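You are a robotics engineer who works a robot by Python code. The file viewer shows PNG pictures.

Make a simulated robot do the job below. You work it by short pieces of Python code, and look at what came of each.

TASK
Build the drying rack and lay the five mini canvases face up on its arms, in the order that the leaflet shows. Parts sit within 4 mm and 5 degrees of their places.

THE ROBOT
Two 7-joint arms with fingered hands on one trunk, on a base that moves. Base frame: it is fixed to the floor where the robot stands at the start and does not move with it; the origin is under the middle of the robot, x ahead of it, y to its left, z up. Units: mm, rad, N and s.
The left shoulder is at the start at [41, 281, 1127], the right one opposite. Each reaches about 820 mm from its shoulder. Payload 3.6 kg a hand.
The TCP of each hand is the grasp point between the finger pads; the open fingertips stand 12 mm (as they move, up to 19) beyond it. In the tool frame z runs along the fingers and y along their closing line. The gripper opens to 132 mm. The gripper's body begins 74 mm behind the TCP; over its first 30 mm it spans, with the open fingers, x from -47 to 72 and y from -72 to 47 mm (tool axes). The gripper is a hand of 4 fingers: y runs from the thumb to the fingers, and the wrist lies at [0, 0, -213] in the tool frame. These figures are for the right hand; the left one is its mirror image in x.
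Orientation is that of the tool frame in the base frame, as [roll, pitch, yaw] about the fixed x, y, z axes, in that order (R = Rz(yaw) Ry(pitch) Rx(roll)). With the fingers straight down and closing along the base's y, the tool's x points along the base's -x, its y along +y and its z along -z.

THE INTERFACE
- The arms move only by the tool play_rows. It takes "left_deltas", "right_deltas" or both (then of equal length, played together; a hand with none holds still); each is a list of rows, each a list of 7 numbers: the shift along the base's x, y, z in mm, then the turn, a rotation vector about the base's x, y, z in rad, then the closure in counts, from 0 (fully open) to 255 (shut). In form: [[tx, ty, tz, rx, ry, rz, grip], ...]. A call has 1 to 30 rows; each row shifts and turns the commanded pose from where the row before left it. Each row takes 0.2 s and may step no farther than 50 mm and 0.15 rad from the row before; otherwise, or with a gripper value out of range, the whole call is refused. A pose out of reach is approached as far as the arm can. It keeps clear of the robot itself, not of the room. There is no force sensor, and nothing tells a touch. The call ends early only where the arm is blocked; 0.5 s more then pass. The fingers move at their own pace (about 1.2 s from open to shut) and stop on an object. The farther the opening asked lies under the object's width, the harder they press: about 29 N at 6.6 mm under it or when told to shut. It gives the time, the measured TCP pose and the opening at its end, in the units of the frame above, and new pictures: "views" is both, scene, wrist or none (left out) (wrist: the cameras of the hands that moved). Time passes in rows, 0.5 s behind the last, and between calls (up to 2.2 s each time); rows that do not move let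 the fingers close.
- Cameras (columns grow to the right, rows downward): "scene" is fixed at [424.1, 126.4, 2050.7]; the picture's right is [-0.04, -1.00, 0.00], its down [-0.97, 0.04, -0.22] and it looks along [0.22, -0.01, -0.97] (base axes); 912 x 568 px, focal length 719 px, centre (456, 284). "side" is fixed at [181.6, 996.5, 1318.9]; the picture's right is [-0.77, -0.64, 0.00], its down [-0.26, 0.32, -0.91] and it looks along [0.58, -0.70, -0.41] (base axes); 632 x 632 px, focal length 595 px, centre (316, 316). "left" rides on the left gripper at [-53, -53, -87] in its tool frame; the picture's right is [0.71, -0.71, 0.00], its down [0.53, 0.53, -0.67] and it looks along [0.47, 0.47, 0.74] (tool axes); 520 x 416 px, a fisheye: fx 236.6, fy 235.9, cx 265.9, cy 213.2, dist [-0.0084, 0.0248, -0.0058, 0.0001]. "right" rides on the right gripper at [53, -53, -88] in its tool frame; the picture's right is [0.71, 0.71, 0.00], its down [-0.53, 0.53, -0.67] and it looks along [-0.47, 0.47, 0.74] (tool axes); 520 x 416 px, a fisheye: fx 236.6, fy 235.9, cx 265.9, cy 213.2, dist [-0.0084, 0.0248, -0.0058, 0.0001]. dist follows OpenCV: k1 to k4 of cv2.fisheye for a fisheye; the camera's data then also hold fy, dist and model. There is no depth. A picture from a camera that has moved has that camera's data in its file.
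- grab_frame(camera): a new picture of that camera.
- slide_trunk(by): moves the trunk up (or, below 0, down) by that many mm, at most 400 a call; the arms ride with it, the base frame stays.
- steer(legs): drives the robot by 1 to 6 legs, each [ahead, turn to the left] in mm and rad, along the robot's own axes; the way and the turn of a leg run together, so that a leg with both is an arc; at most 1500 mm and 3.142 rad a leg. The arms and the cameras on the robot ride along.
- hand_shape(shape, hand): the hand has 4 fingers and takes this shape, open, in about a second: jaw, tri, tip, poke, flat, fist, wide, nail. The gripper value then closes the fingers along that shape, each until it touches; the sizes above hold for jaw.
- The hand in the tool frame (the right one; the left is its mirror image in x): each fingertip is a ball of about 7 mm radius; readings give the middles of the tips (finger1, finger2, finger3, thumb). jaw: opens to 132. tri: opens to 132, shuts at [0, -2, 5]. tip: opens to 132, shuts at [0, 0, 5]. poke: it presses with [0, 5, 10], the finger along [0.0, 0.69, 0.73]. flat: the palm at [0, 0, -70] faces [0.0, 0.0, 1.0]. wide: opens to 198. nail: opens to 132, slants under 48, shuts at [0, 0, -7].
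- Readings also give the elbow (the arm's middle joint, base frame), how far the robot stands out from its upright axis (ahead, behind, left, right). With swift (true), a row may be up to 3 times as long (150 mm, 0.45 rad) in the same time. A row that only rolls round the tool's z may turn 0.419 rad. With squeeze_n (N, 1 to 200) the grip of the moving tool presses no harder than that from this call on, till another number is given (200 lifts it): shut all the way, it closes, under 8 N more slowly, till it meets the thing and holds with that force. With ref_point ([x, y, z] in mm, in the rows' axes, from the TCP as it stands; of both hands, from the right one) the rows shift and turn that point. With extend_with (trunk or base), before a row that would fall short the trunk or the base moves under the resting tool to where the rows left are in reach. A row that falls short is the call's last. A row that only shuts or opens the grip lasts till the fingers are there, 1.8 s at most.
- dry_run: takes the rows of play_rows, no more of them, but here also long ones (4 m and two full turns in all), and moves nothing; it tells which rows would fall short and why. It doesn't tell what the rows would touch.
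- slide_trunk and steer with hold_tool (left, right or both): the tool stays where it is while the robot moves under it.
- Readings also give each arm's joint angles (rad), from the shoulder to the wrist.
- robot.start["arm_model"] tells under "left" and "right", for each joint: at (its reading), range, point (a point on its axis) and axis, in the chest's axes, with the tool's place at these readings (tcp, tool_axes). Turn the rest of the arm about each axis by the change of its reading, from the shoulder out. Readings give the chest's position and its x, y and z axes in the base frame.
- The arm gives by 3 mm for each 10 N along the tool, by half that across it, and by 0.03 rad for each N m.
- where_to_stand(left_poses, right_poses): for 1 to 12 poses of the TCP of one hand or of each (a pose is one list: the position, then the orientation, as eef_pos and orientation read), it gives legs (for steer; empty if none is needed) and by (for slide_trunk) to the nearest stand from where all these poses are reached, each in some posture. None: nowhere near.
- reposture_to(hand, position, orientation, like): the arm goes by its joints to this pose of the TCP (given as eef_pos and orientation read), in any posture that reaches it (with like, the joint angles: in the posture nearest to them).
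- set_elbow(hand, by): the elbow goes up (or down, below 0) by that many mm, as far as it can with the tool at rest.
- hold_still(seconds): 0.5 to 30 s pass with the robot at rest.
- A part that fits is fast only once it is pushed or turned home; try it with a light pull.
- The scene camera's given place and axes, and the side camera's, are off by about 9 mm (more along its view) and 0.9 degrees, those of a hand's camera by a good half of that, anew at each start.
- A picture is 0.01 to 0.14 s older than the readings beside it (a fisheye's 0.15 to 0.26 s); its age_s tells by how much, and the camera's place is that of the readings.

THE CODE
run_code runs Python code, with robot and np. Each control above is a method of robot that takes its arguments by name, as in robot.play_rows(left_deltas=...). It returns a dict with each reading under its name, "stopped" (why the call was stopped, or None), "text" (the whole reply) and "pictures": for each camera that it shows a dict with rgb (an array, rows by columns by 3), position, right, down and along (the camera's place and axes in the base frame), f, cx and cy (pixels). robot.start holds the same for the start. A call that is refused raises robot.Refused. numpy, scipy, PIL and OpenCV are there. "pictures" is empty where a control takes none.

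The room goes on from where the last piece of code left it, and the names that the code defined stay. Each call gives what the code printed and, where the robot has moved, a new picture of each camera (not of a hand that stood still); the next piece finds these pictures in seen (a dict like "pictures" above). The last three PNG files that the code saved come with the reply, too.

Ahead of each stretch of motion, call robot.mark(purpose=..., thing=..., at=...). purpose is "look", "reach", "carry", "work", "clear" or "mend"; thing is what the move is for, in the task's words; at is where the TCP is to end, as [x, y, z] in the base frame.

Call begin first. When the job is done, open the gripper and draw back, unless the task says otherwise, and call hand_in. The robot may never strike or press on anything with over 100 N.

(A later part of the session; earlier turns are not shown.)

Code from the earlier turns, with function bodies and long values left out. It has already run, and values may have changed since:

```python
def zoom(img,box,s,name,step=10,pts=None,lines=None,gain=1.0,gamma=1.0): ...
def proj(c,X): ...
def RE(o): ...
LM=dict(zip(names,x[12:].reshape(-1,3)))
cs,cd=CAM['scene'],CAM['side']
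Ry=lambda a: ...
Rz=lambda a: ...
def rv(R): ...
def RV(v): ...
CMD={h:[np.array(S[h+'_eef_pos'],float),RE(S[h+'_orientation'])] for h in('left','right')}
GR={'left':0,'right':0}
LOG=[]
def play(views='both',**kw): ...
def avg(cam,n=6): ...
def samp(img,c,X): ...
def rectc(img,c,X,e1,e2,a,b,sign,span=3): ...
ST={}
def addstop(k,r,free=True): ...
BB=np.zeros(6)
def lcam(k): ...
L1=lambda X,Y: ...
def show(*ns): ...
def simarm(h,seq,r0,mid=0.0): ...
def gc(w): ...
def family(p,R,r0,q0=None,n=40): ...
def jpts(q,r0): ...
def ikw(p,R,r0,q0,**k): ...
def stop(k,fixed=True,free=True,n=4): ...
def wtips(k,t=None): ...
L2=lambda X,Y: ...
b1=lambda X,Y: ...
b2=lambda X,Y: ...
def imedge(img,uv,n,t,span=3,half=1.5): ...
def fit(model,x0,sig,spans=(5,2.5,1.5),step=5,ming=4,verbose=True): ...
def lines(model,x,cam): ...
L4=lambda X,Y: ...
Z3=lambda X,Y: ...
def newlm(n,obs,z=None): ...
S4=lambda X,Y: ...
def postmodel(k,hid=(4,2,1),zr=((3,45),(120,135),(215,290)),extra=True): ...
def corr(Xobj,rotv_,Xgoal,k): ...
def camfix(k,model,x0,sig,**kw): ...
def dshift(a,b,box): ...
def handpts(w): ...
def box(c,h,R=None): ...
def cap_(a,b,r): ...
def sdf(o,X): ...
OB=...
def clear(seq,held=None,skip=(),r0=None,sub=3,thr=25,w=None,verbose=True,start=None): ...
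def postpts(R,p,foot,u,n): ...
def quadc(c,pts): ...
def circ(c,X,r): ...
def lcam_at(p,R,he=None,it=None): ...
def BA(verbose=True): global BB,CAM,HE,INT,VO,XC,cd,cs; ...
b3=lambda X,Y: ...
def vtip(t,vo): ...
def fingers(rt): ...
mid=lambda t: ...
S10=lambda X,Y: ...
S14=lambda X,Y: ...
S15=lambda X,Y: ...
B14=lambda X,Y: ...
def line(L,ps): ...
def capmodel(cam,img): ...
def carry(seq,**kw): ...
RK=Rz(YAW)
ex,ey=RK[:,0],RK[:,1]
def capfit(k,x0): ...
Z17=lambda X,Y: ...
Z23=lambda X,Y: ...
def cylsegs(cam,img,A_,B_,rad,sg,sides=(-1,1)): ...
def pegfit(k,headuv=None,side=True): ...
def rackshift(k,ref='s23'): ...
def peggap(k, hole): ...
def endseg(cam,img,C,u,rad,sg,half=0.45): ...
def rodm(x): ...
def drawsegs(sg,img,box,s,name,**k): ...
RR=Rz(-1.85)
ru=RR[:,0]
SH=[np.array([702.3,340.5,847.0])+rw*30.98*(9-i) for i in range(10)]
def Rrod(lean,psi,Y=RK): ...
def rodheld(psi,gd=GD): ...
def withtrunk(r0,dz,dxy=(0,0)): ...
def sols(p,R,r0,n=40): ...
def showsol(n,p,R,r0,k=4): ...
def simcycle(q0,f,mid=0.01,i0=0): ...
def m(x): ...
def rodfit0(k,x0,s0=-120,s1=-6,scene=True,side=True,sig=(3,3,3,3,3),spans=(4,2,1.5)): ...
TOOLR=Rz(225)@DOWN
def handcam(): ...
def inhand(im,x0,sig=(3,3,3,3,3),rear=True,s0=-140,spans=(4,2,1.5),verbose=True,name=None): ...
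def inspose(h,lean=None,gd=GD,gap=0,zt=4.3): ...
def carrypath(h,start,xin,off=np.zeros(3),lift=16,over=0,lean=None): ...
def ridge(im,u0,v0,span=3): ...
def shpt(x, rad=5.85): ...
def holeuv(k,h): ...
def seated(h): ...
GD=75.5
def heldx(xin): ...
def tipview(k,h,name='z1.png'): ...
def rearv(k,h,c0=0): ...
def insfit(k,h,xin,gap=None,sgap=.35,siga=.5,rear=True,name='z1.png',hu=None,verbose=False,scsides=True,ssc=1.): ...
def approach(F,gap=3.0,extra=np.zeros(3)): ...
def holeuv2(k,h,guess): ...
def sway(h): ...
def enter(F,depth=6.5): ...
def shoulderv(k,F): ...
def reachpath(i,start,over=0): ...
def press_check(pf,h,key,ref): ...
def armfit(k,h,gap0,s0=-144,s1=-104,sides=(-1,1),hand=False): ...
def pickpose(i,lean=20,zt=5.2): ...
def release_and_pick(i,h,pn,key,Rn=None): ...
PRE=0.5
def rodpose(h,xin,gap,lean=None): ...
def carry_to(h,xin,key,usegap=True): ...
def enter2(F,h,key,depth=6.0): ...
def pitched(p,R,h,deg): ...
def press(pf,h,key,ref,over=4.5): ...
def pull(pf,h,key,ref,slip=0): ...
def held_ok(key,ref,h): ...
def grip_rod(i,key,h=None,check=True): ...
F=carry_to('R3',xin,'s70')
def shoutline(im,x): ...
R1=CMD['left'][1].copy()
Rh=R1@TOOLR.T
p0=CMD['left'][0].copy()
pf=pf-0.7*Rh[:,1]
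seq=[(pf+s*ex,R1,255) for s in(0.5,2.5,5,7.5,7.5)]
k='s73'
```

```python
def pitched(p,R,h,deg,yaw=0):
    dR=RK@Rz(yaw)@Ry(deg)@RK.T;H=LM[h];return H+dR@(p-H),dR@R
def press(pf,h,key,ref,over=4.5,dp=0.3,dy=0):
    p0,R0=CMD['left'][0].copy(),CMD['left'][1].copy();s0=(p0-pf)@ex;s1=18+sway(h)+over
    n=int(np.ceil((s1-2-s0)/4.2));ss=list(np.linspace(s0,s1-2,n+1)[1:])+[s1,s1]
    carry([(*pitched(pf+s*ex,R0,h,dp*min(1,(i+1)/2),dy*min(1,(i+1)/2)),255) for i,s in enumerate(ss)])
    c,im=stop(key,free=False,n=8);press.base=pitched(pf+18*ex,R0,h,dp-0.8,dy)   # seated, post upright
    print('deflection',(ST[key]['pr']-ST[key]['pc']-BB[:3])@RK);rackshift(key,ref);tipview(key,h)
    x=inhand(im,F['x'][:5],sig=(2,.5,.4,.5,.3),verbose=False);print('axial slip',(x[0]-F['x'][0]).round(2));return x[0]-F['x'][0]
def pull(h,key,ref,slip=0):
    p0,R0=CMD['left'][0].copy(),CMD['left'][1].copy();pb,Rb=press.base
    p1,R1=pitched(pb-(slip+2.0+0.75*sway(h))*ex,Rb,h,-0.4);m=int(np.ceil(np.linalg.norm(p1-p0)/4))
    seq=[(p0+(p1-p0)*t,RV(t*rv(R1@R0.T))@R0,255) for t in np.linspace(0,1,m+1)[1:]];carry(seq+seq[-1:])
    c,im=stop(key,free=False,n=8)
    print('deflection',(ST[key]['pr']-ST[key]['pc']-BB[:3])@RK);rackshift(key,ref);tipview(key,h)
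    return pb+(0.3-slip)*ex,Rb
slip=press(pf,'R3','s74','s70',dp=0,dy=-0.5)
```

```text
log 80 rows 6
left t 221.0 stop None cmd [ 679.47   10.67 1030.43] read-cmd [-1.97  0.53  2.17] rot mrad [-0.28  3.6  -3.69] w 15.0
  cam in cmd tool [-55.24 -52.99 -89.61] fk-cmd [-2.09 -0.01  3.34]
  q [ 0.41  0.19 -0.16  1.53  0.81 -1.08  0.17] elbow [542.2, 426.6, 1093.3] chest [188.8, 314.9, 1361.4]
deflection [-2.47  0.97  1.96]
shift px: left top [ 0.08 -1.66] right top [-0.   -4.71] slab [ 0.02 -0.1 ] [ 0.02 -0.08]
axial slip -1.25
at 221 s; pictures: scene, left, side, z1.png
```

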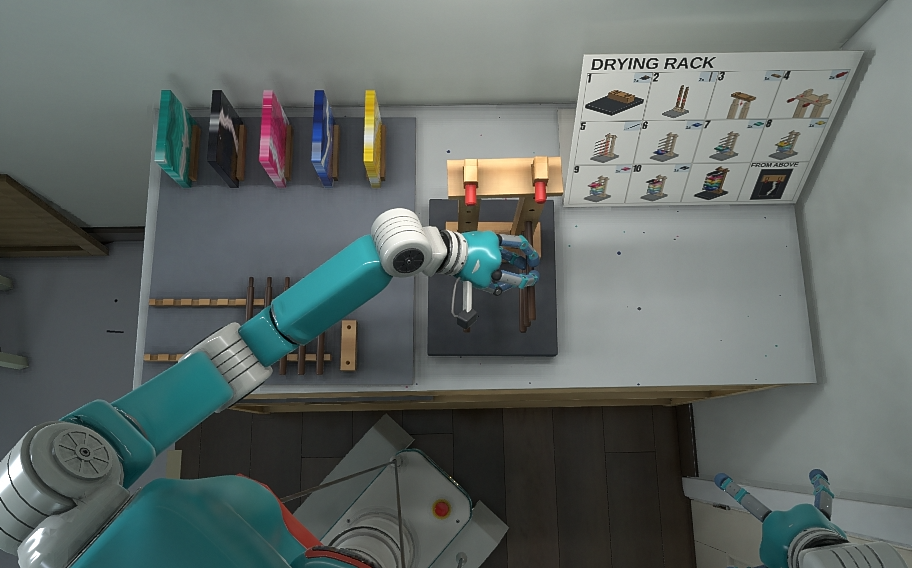

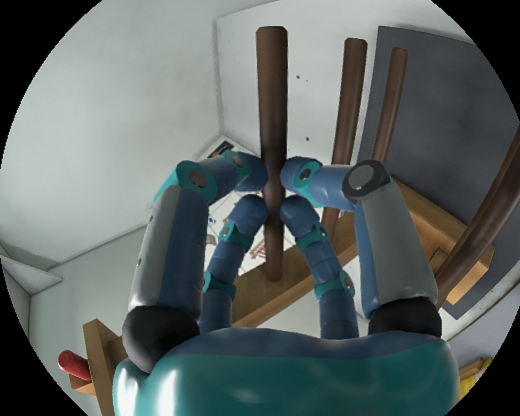

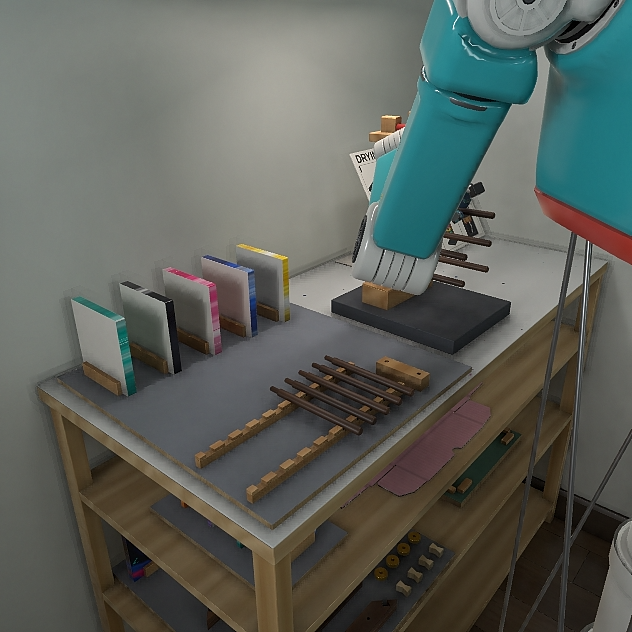

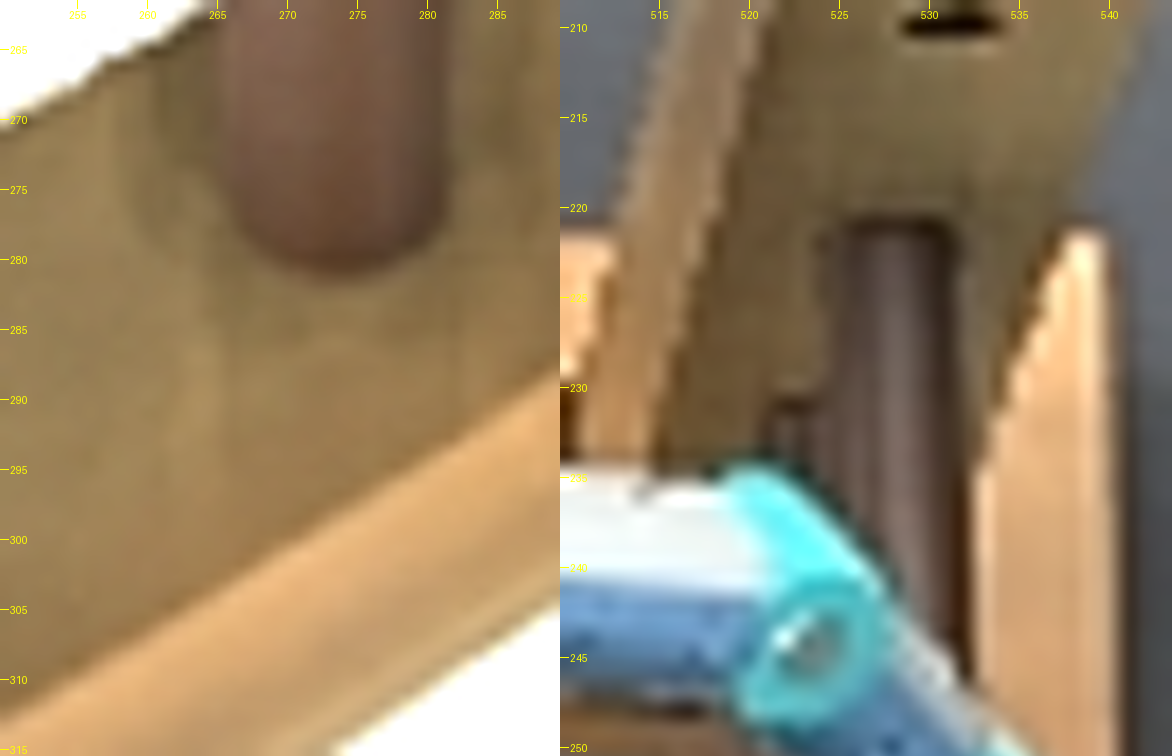

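```python
def pickpose(i,lean=20,zt=4.7):
    R=Rrod(lean,225,RR);return SH[i]-GD*ru-zt*R[:,2]-BB[:3],R
def grip_rod(i,key,h=None,check=True):
    im=avg('left',3)['rgb'];x=inhand(im,[GD,0,5.3,0,0],sig=(2,2,2,1,.3),verbose=False);print('before closing',x)
    if check: assert abs(x[1])<1.6 and 3.6<x[2]<7.2,'rod not between the tips as planned'
    p,R=CMD['left'][0].copy(),CMD['left'][1].copy();e=x[2]-5.25;seq=[]
    if abs(e)>0.5: p=p+e*R[:,2];seq=[(p,R,GR['left'])]
    r=play(left=seq+[(p,R,255)]*2,squeeze_n=8);c,im=stop(key,n=6);OB.pop('rod%d'%i)
    x=inhand(im,[x[0],0,5,-.5,0],sig=(2,2,2,1,.5),verbose=False);print('in hand',x)
    rackshift(key,'s44');return x
pn,Rn=pull('R3','s75','s70',slip=-0.5)
assert held_ok('s75','s70','R3')
xin=release_and_pick(5,'R3',pn,'s76',Rn)
zoom(ST['s76']['sc'],(440,195,550,345),6,'z2.png',gain=1.3);
```

```text
log 81 rows 4
left t 222.3 stop None cmd [ 669.25   11.12 1028.79] read-cmd [2.75 0.08 2.11] rot mrad [ 2.53  3.01 -4.84] w 14.9
  cam in cmd tool [-53.07 -50.56 -89.19] fk-cmd [ 2.17 -0.21  3.07]
  q [ 0.39  0.18 -0.18  1.56  0.78 -1.07  0.18] elbow [538.0, 430.2, 1088.1] chest [189.8, 314.5, 1360.4]
deflection [2.27 0.7  1.91]
shift px: left top [0.08 1.45] right top [0.81 2.79] slab [ 0.01 -0.06] [0.03 2.77]
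post top forward px [0.81 2.79] pull deflection 2.3
rows 16 {('arm', 'cap'): (30.4, 0), ('arm', 'postL'): (47.9, 0), ('arm', 'pegL'): (44.3, 0), ('hand', 'rod6'): (4.4, 15)} 
 margins [0.57 0.61 2.38 0.35 1.88 0.69 2.65] ikerr 0.0 qend [-0.52  0.76 -0.08  1.9   0.94 -1.01 -0.03] elbow [ 452.  740. 1159.]
log 82 rows 2
left t 223.6 stop None cmd [ 673.35   10.96 1029.35] read-cmd [ 1.85 -0.56  1.55] rot mrad [ 1.96 -5.23 -5.28] w 30.0
  q [ 0.4   0.18 -0.17  1.55  0.78 -1.07  0.17] elbow [540.8, 429.5, 1089.0] chest [189.5, 314.6, 1360.4]
log 83 rows 18
left t 227.2 stop None cmd [630.43 468.93 851.21] read-cmd [2.17 0.97 0.79] rot mrad [-4.64 -3.08 -5.65] w 28.2
  cam in cmd tool [-50.54 -51.41 -90.56] fk-cmd [0.98 1.79 4.55]
  q [-0.53  0.58  0.08  1.91  0.88 -1.18 -0.18] elbow [415.0, 719.4, 1128.7] chest [188.8, 315.6, 1361.9]
before closing [73.46 -0.79  6.3   0.28  0.01]
log 84 rows 3
left t 228.5 stop None cmd [630.42 468.57 850.22] read-cmd [2.68 1.03 2.08] rot mrad [-3.18 -1.81 -6.13] w 14.8
  cam in cmd tool [-50.17 -50.89 -89.34] fk-cmd [1.63 1.36 4.5 ]
  q [-0.52  0.58  0.08  1.9   0.88 -1.17 -0.18] elbow [416.7, 715.4, 1129.0] chest [188.8, 315.6, 1361.9]
in hand [73.43 -0.17  4.39  0.75  0.4 ]
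shift px: left top [-0.17  0.22] right top [0.33 0.29] slab [-0.33 -0.06] [0.03 0.44]
at 228 s; pictures: scene, left, side, z1.png, z2.png
```

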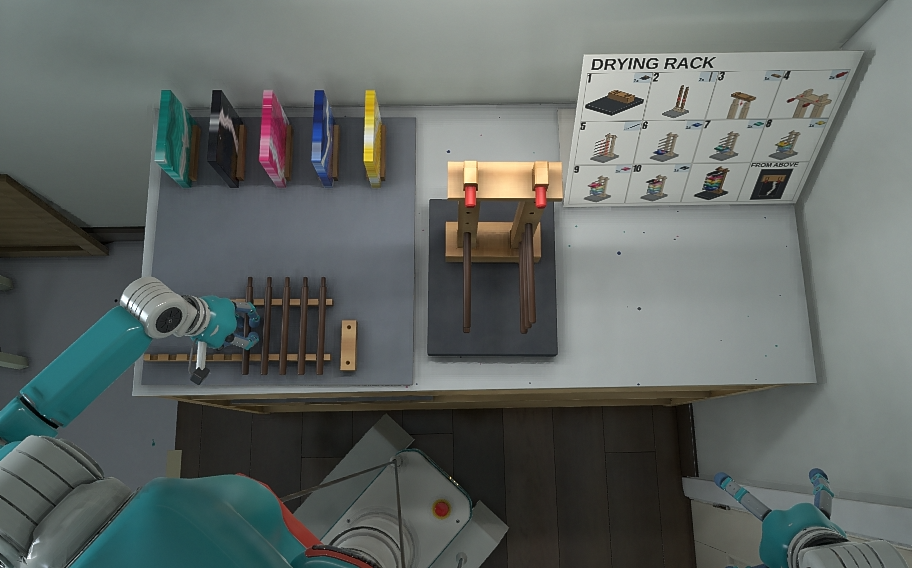

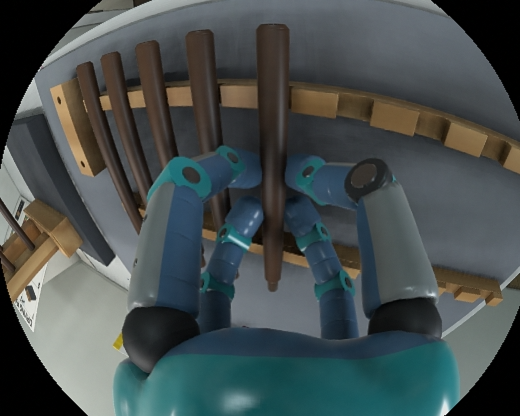

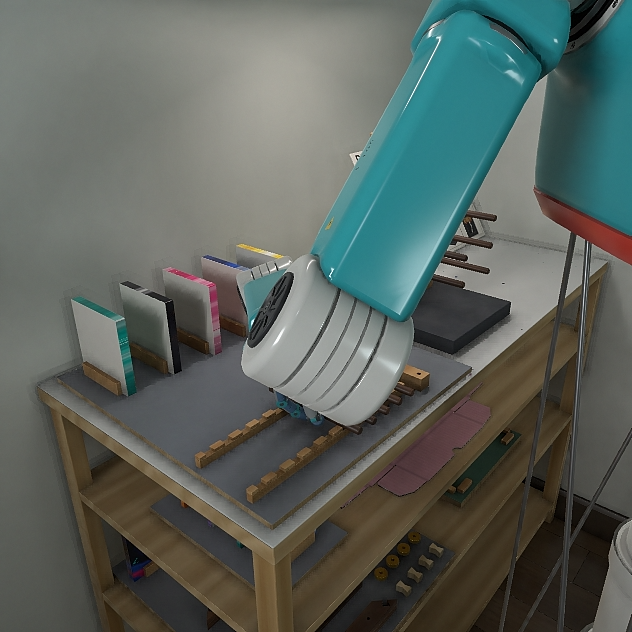

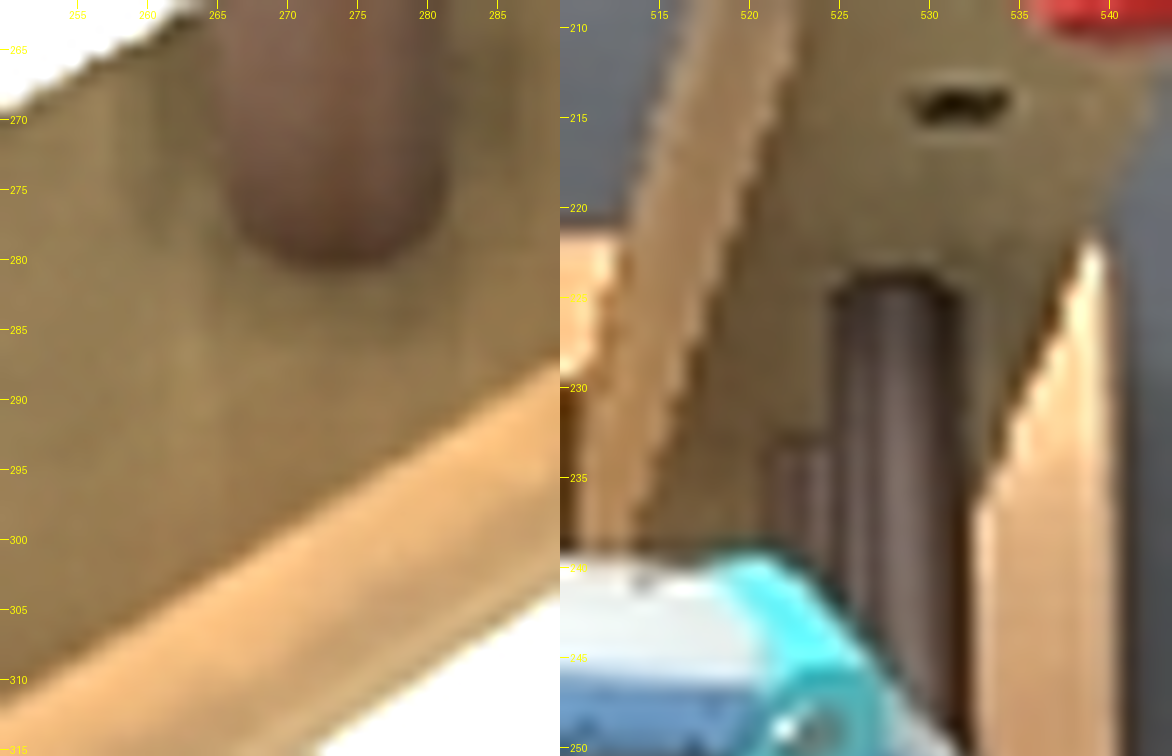

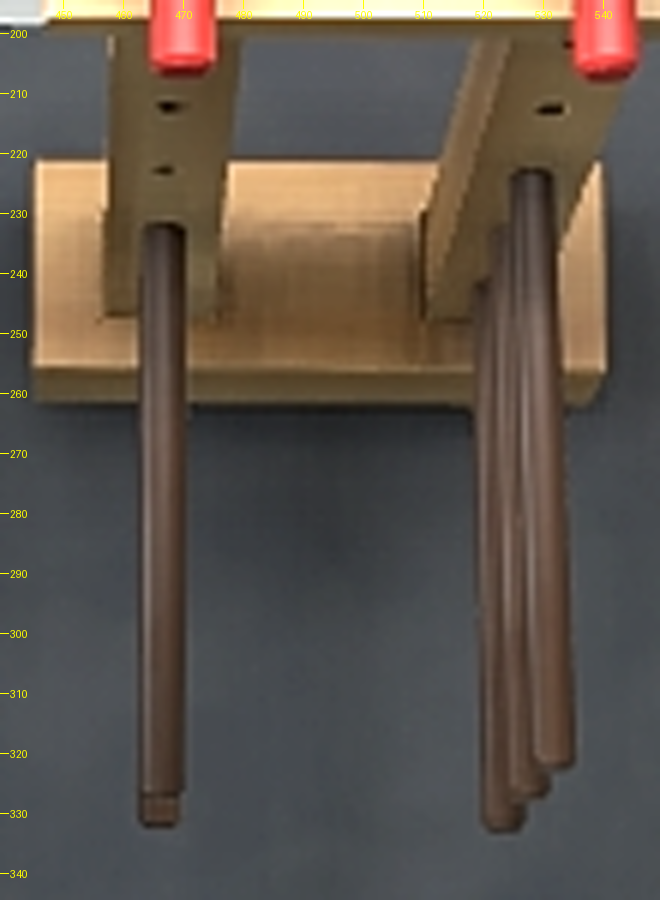

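```python
def resync(dp,dr=(0,0,0)):
    CMD['left'][0]=CMD['left'][0]+np.array(dp);CMD['left'][1]=RV(np.array(dr)/1000)@CMD['left'][1]
def offsets(n=8):
    for L in LOG[-n:]:
        r=L['r'];p,R=L['cmd']['left'];print((np.array(r['left_eef_pos'])-p-BB[:3]).round(1),(1000*rv(RE(r['left_orientation'])@R.T)).round(1))
resync([1.6,1.0,1.2],[-2,-1,-4])
F=carry_to('L3',xin,'s77')
```

```text
rows 14 {('hand', 'rod6'): (8.4, 0), ('held', 'rod6'): (20.2, 0), ('held', 'postL'): (16.4, 13)} 
 margins [0.61 0.75 2.34 0.4  1.84 0.8  2.73] ikerr 0.0 qend [ 0.15  0.36 -0.22  1.88  0.84 -1.06  0.27] elbow [ 524.  524. 1076.]
log 85 rows 14
left t 231.7 stop None cmd [ 645.48  100.96 1028.28] read-cmd [-0.78 -2.16  0.82] rot mrad [-3.22  6.71  4.05] w 15.2
  cam in cmd tool [-52.69 -52.18 -86.23] fk-cmd [-0.63 -0.63  3.55]
  q [ 0.13  0.23 -0.12  1.89  0.8  -1.16  0.18] elbow [496.4, 504.2, 1062.5] chest [189.1, 315.5, 1361.5]
gap 33.54 tip gap 15.54
hole uv [272.77 298.18] sh v 283.32 in hand [73.56 -0.27  4.37  1.17  0.  ] dp [-0.02 -0.07  0.03] dH [ 0.04 -0.01 -0.  ] 
tip-hole (rack axes) [-16.53   0.06   0.08] in hand axes [-16.52  -0.09   0.12] rod yaw,pitch deg [0.63 0.73]
hole uv [272.77 298.18] sh v 283.32 in hand [73.56 -0.27  4.34  1.17  0.03] dp [ 0.41 -0.24 -0.06] dH [-0.03 -0.    0.01] 
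tip-hole (rack axes) [-16.02  -0.14  -0.08] in hand axes [-16.02  -0.07  -0.14] rod yaw,pitch deg [0.59 0.77]
at 232 s; pictures: scene, left, side, z2.png, z1.png
```

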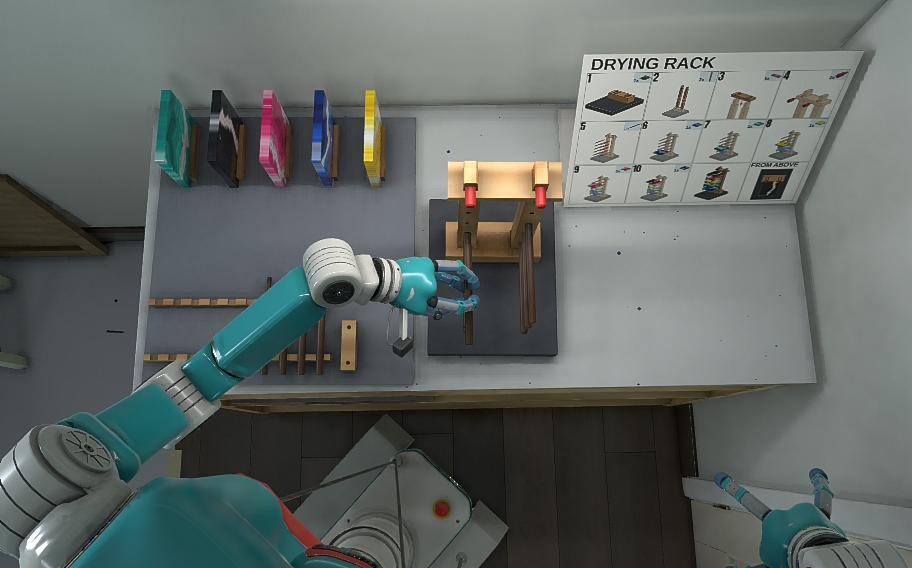

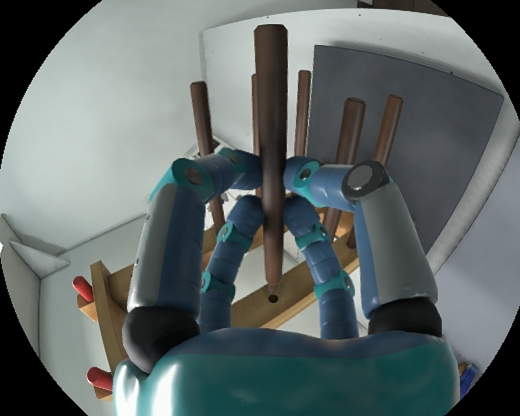

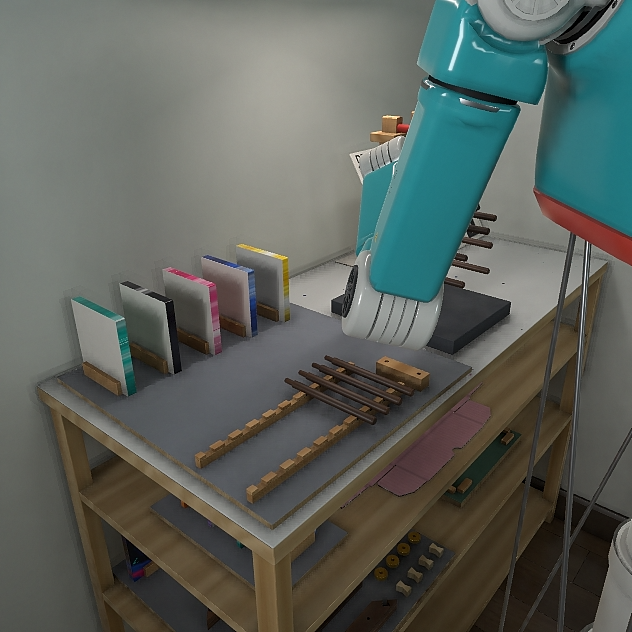

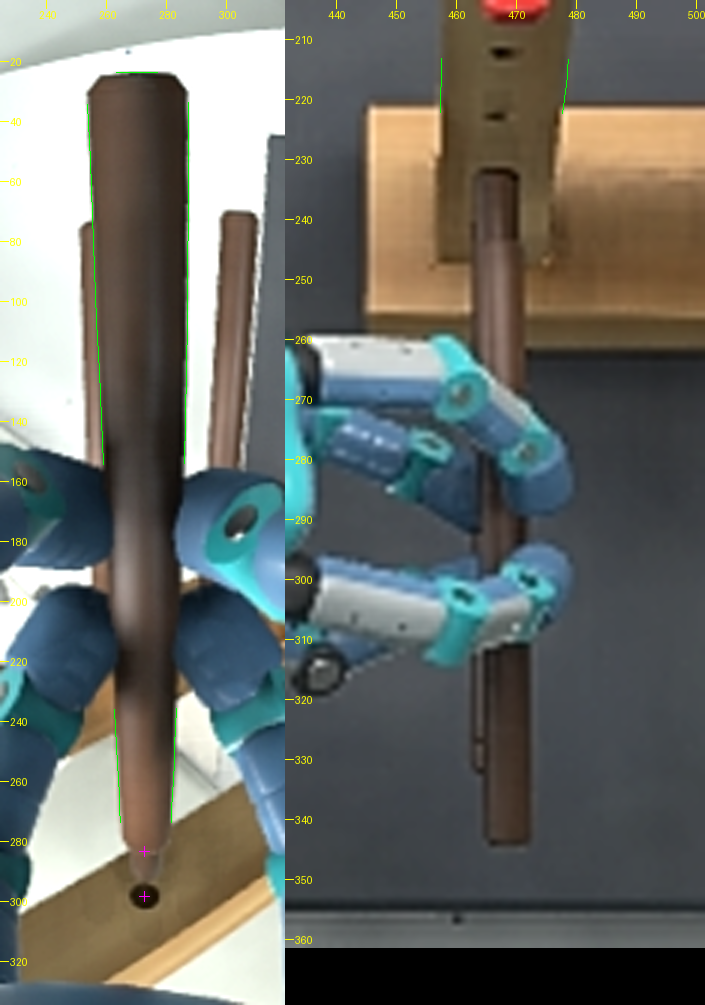

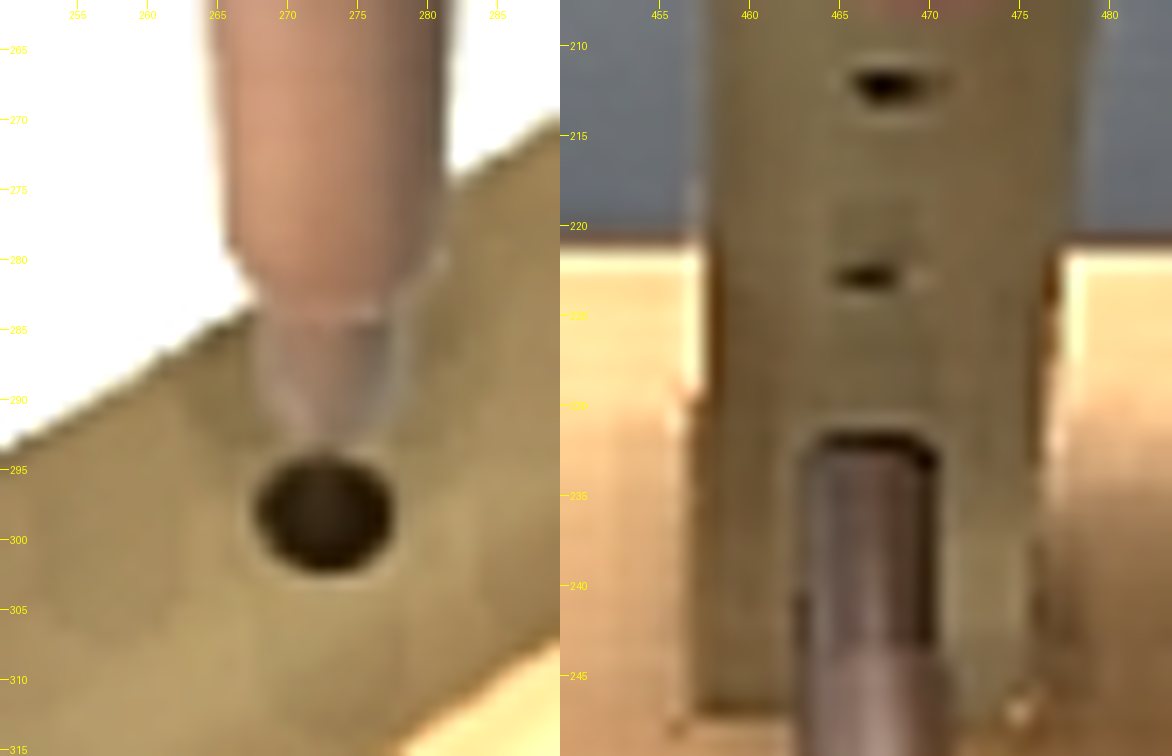

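```python
def near(F,h,key,gap=2.6):
    an=np.cross(RK@Ry(PRE)[:,0],F['u']);p1,R1=corr(F['tip'],an*(np.degrees(np.linalg.norm(an))>0.35),F['H']-gap*ex,F['k'])
    seq=[(p1+s*ex,R1,255) for s in(-8.5,-3,0,0)];carry(seq);c,im=stop(key,n=12)
    hu=holeuv2(key,h,proj(c,F['H']))
    # gap from how far the hand has come in the scene picture
    uv=proj(cs,ST[F['k']]['p']+[0,55,45]);b=[int(uv[0])-22,int(uv[1])-26,int(uv[0])+14,int(uv[1])+26]
    d0=proj(cs,ST[F['k']]['p']+[0,55,45]+(p1-ST[F['k']]['pc']))-uv;n=int(round(d0[1]))
    d=dshift(ST[F['k']]['sc'],np.roll(ST[key]['sc'],-n,0),b);mmpx=1/(uv-proj(cs,ST[F['k']]['p']+[0,55,45]+ex))[1]
    g=18+gap+((d[1]+n-d0[1])*mmpx if d is not None else 0);print('hand shift px',None if d is None else d+[0,n],'planned',d0,'gap',round(g-18,2))
    G=insfit(key,h,F['x'][:5],gap=g,sgap=.45,hu=hu,name=None,scsides=False);tipview(key,h);return G
F=near(F,'L3','s78')
```

```text
log 86 rows 4
left t 232.9 stop None cmd [ 658.96  101.53 1027.93] read-cmd [ 0.34 -1.23  0.47] rot mrad [-1.71  1.89  2.66] w 15.3
  cam in cmd tool [-53.46 -51.36 -86.38] fk-cmd [-0.65 -0.34  2.95]
  q [ 0.16  0.26 -0.1   1.85  0.84 -1.16  0.15] elbow [506.5, 500.8, 1068.1] chest [189.1, 315.3, 1361.5]
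hand shift px [-0.88 -9.54] planned [-0.63 -9.32] gap 2.28
Traceback (most recent call last):
  File "code151", line 11, in <module>
    F=near(F,'L3','s78')
  File "code151", line 10, in near
    G=insfit(key,h,F['x'][:5],gap=g,sgap=.45,hu=hu,name=None,scsides=False);tipview(key,h);return G
  File "code119", line 28, in insfit
    x=fit(mm,np.r_[xin,np.zeros(9),5.9,5.7,15.35],[siga,.3,.4,.3,.6,.7,.7,.7,.003,.003,.003,.3,.4,.25,.1,.15,.1],spans=(2,1.2),step=2,ming=2,verbose=verbose)
  File "code31", line 31, in fit
    sol=least_squares(res,x,loss='soft_l1',f_scale=1.0,x_scale=sig);x=sol.x
ValueError: Residuals are not finite in the initial point.
at 233 s; pictures: scene, left, side
```

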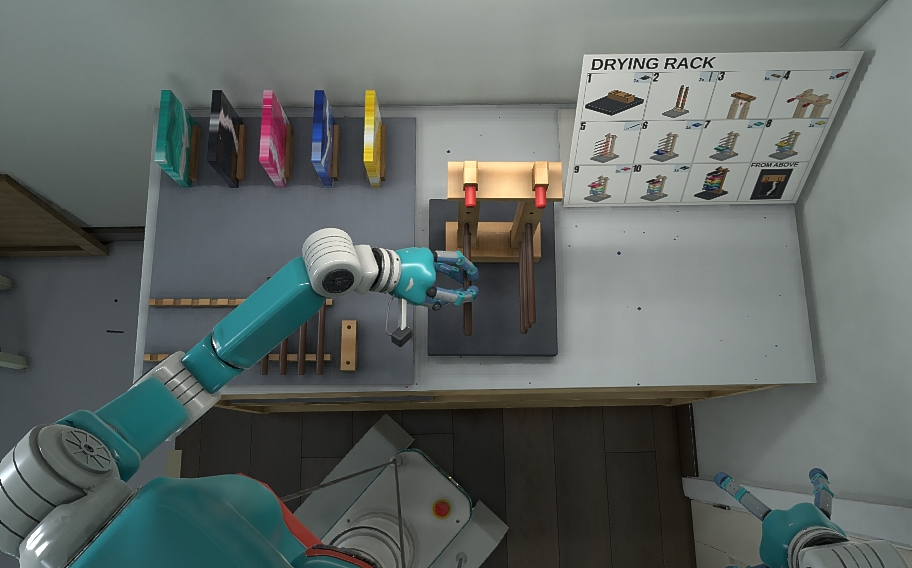

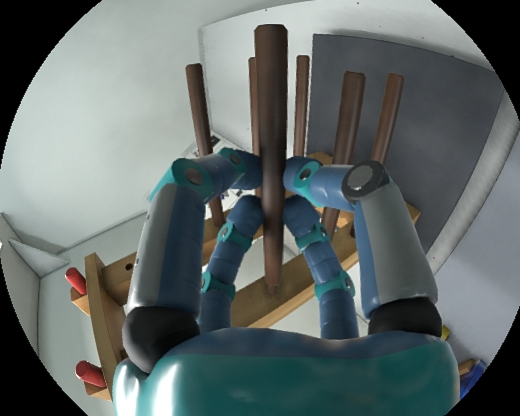

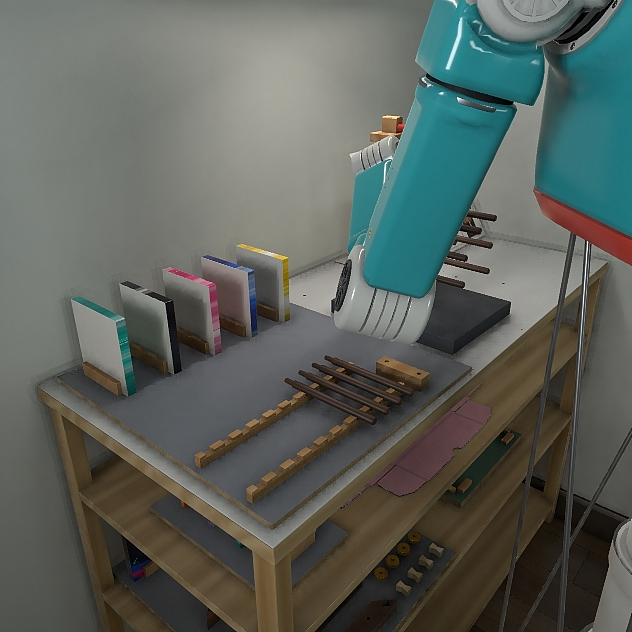

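```python
tipview('s78','L3');rackshift('s78','s77')
k='s78';a=ST[k]['img'].astype(float).mean(2);print(a[286:298,266:280].round())
print('predicted hole',proj(lcam(k),F['H']),'shoulder',proj(handcam(),shpt(F['x'])))
```

```text
shift px: left top [-0.02 -0.01] right top [-0.1  -0.06] slab [-0.    0.01] [0.01 0.01]
[[43. 43. 57. 59. 58. 59. 54. 52. 49. 46. 43. 46. 51. 49.]
 [44. 44. 56. 58. 56. 57. 56. 52. 49. 46. 44. 46. 51. 48.]
 [44. 45. 55. 57. 54. 57. 56. 52. 49. 45. 44. 47. 49. 47.]
 [47. 48. 54. 55. 53. 56. 55. 52. 49. 46. 45. 47. 47. 47.]
 [51. 50. 53. 55. 56. 56. 54. 51. 49. 47. 45. 49. 48. 49.]
 [50. 50. 52. 56. 59. 58. 53. 51. 48. 46. 46. 49. 50. 51.]
 [51. 50. 51. 51. 55. 60. 54. 49. 47. 45. 44. 47. 48. 50.]
 [49. 49. 50. 51. 51. 54. 56. 49. 46. 43. 43. 48. 47. 49.]
 [50. 51. 52. 52. 50. 50. 52. 49. 48. 48. 49. 52. 51. 51.]
 [54. 54. 52. 50. 49. 48. 50. 51. 50. 50. 50. 50. 50. 52.]
 [55. 55. 54. 53. 51. 50. 54. 54. 54. 52. 51. 50. 51. 51.]
 [58. 57. 56. 53. 51. 52. 57. 58. 55. 52. 50. 50. 50. 51.]]
predicted hole [272.2  289.39] shoulder [273.28 283.3 ]
at 233 s; pictures: z1.png
```

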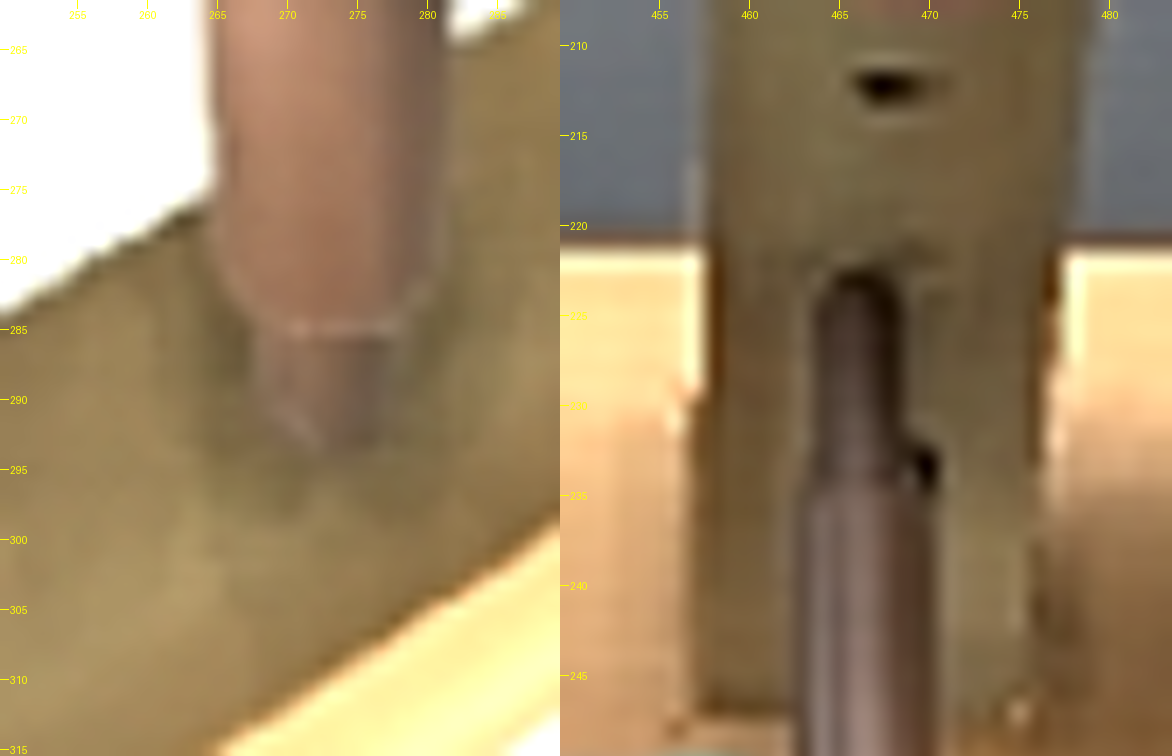

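```python
p0,R1=CMD['left'][0].copy(),CMD['left'][1].copy();Rh=R1@TOOLR.T
# turn about the grip so that the rod is straight again as well: nose toward tool +z
dR=RV(np.radians(0.9)*Rh[:,1]);p1=p0-(2.45-91.5*np.radians(0.9))*Rh[:,2]-0.2*Rh[:,1];R1=dR@R1
r=carry([(p1,R1,255)]*3);stop('s79',n=12);tipview('s79','L3');rackshift('s79','s77')
def crescent(k,h):
    c=lcam(k);hu=holeuv2(k,h,proj(c,LM[h]));a=ST[k]['img'].astype(float).mean(2);u=int(round(hu[0]));pr=a[:,u-1:u+2].mean(1)
    print('hole',hu,'profile from',int(hu[1])-4,pr[int(hu[1])-4:int(hu[1])+8].round());return hu
hu=crescent('s79','L3')
```

```text
log 87 rows 3
left t 234.0 stop None cmd [ 658.91  100.59 1027.52] read-cmd [ 1.29 -1.09 -0.72] rot mrad [-1.6   4.42 -0.5 ] w 15.2
  cam in cmd tool [-53.25 -51.46 -87.29] fk-cmd [-0.26 -0.78  3.16]
  q [ 0.17  0.26 -0.1   1.84  0.86 -1.17  0.14] elbow [511.2, 504.6, 1067.9] chest [189.1, 315.3, 1361.5]
shift px: left top [-0.02 -0.03] right top [-0.1  -0.04] slab [ 0.   -0.01] [0.   0.03]
hole [273.02 292.96] profile from 288 [50. 49. 48. 45. 42. 39. 32.  8.  2. 18. 47. 66.]
at 234 s; pictures: scene, side, z1.png
```

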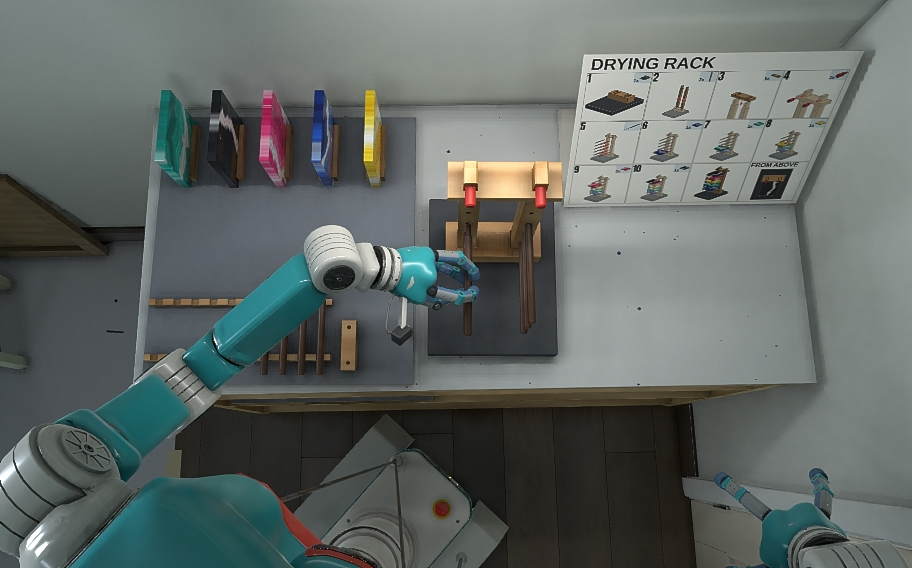

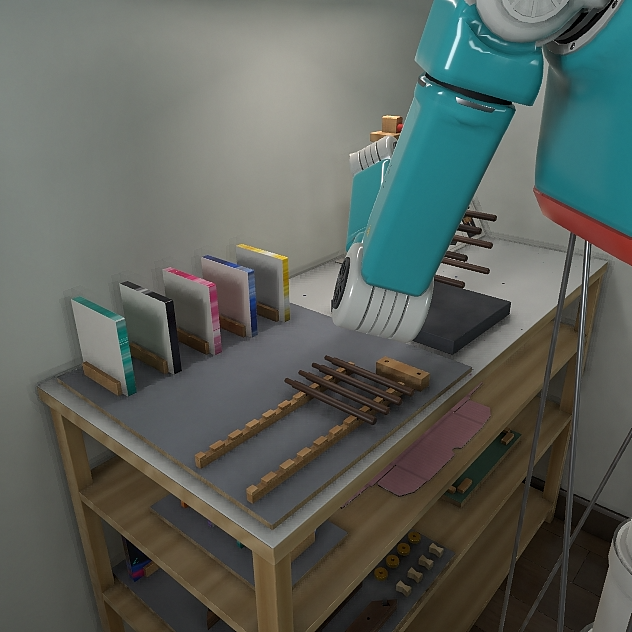

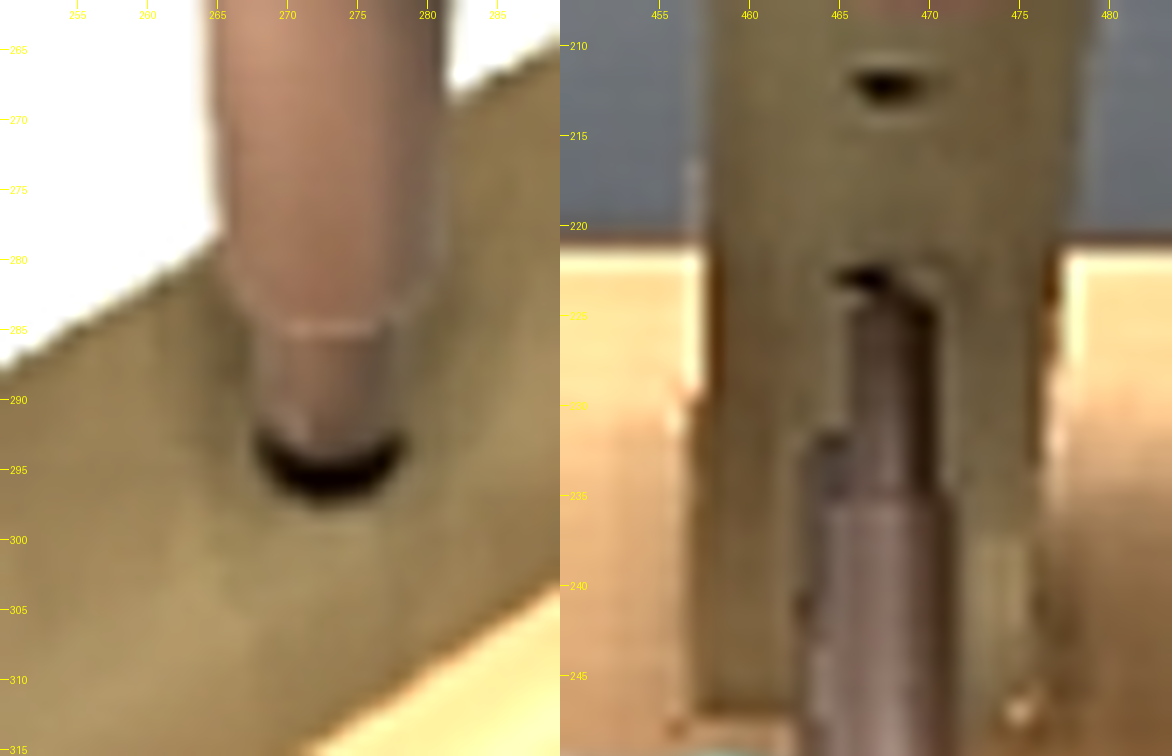

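```python
def enter3(h,key,ref,gap,lat,up,depth=6.0):
    p0,R1=CMD['left'][0].copy(),CMD['left'][1].copy();Rh=R1@TOOLR.T
    pf=p0+gap*ex-lat*Rh[:,1]-up*Rh[:,2];depth=depth+0.7*sway(h)
    robot.mark(purpose='work',thing='arm (dark rod)',at=list(map(float,pf+18*ex)))
    n=int(np.ceil((depth+1)/3.3));ss=([-gap+1.5] if gap>4 else [])+list(np.linspace(-1.2,depth,n+1));seq=[(pf+s*ex,R1,255) for s in ss];seq+=seq[-1:]
    carry(seq);stop(key,free=False,n=8)
    print('deflection',(ST[key]['pr']-ST[key]['pc']-BB[:3])@RK,'commanded depth',depth);rackshift(key,ref);tipview(key,h);return pf
pf=enter3('L3','s80','s77',2.3,-0.15,-0.55)
```

```text
log 88 rows 5
left t 235.5 stop None cmd [ 668.9   100.75 1027.71] read-cmd [ 0.5  -0.25 -0.31] rot mrad [ 0.17  0.83 -2.5 ] w 15.3
  cam in cmd tool [-53.12 -53.5  -87.39] fk-cmd [-1.18  0.41  2.76]
  q [ 0.18  0.28 -0.09  1.81  0.89 -1.17  0.12] elbow [519.7, 499.9, 1072.6] chest [188.8, 315.4, 1361.5]
deflection [ 0.03  0.29 -0.52] commanded depth 7.657791863051359
shift px: left top [ 0.2  -3.67] right top [-0.26 -0.84] slab [-0.01 -0.01] [-0.03 -0.25]
at 235 s; pictures: scene, left, side, z1.png
```

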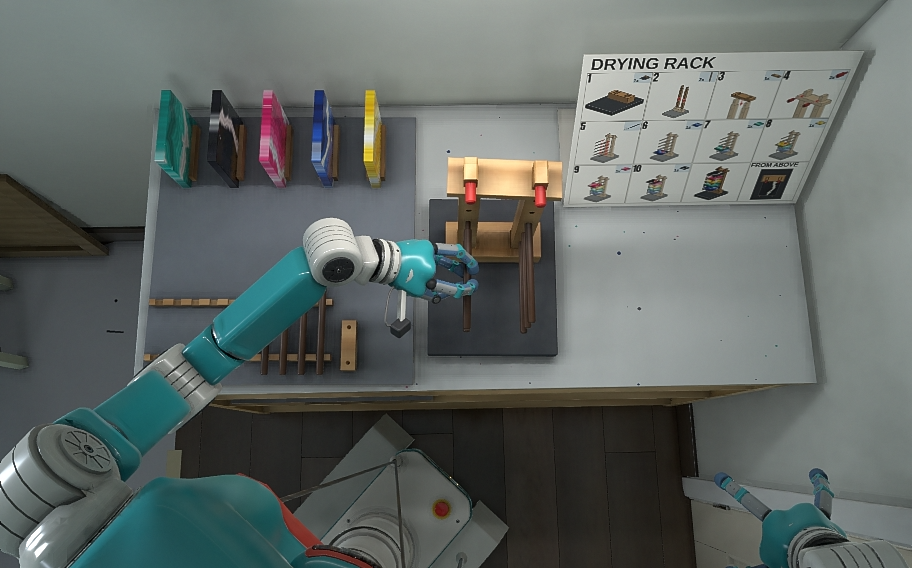

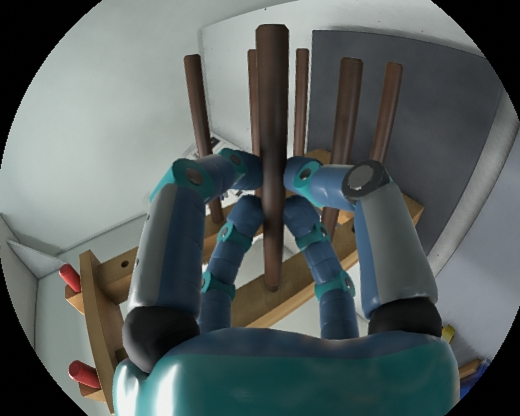

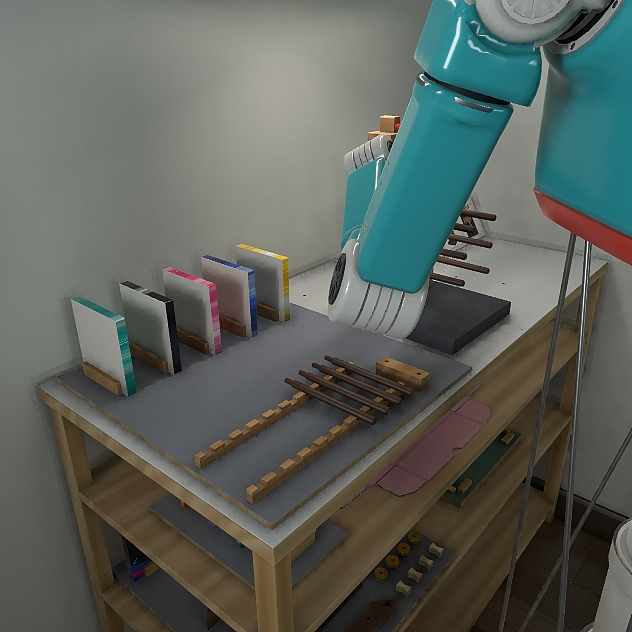

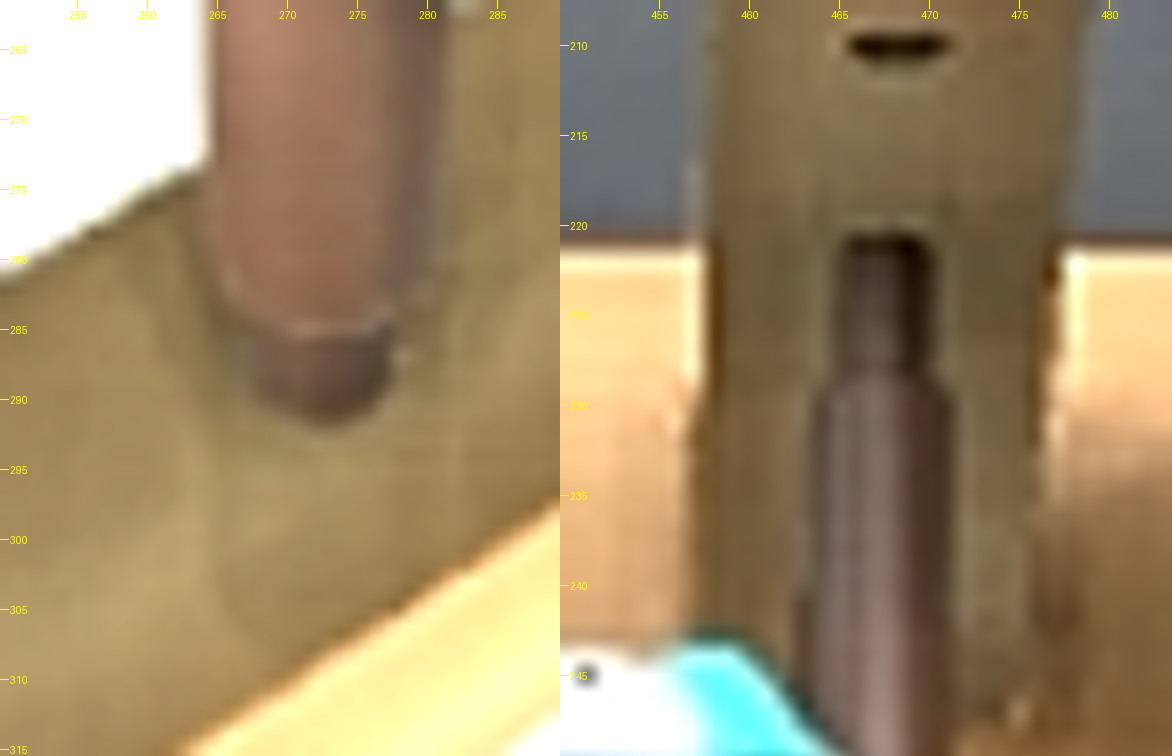

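```python
print('rod',armfit('s80','L3',11,sides=(1,)),'seated below',armfit('s80','L5',-1,sides=(-1,)))
slip=press(pf,'L3','s81','s77',dp=0.2,dy=0)
```

```text
rod [-0.54  0.39] seated below [0.48 0.76]
log 89 rows 6
left t 237.2 stop None cmd [ 686.1   100.09 1027.94] read-cmd [-3.1  -1.49  0.06] rot mrad [ 1.32  5.78 -2.99] w 15.3
  cam in cmd tool [-54.98 -54.13 -87.57] fk-cmd [-4.64  0.13  1.14]
  q [ 0.21  0.29 -0.07  1.76  0.92 -1.17  0.1 ] elbow [528.9, 498.3, 1076.6] chest [187.5, 316.1, 1359.3]
deflection [-3.52 -1.09 -0.15]
shift px: left top [ 0.16 -4.75] right top [-0.37 -1.7 ] slab [ 0.01 -0.08] [-0.05 -0.33]
axial slip -0.95
at 237 s; pictures: scene, left, side, z1.png
```

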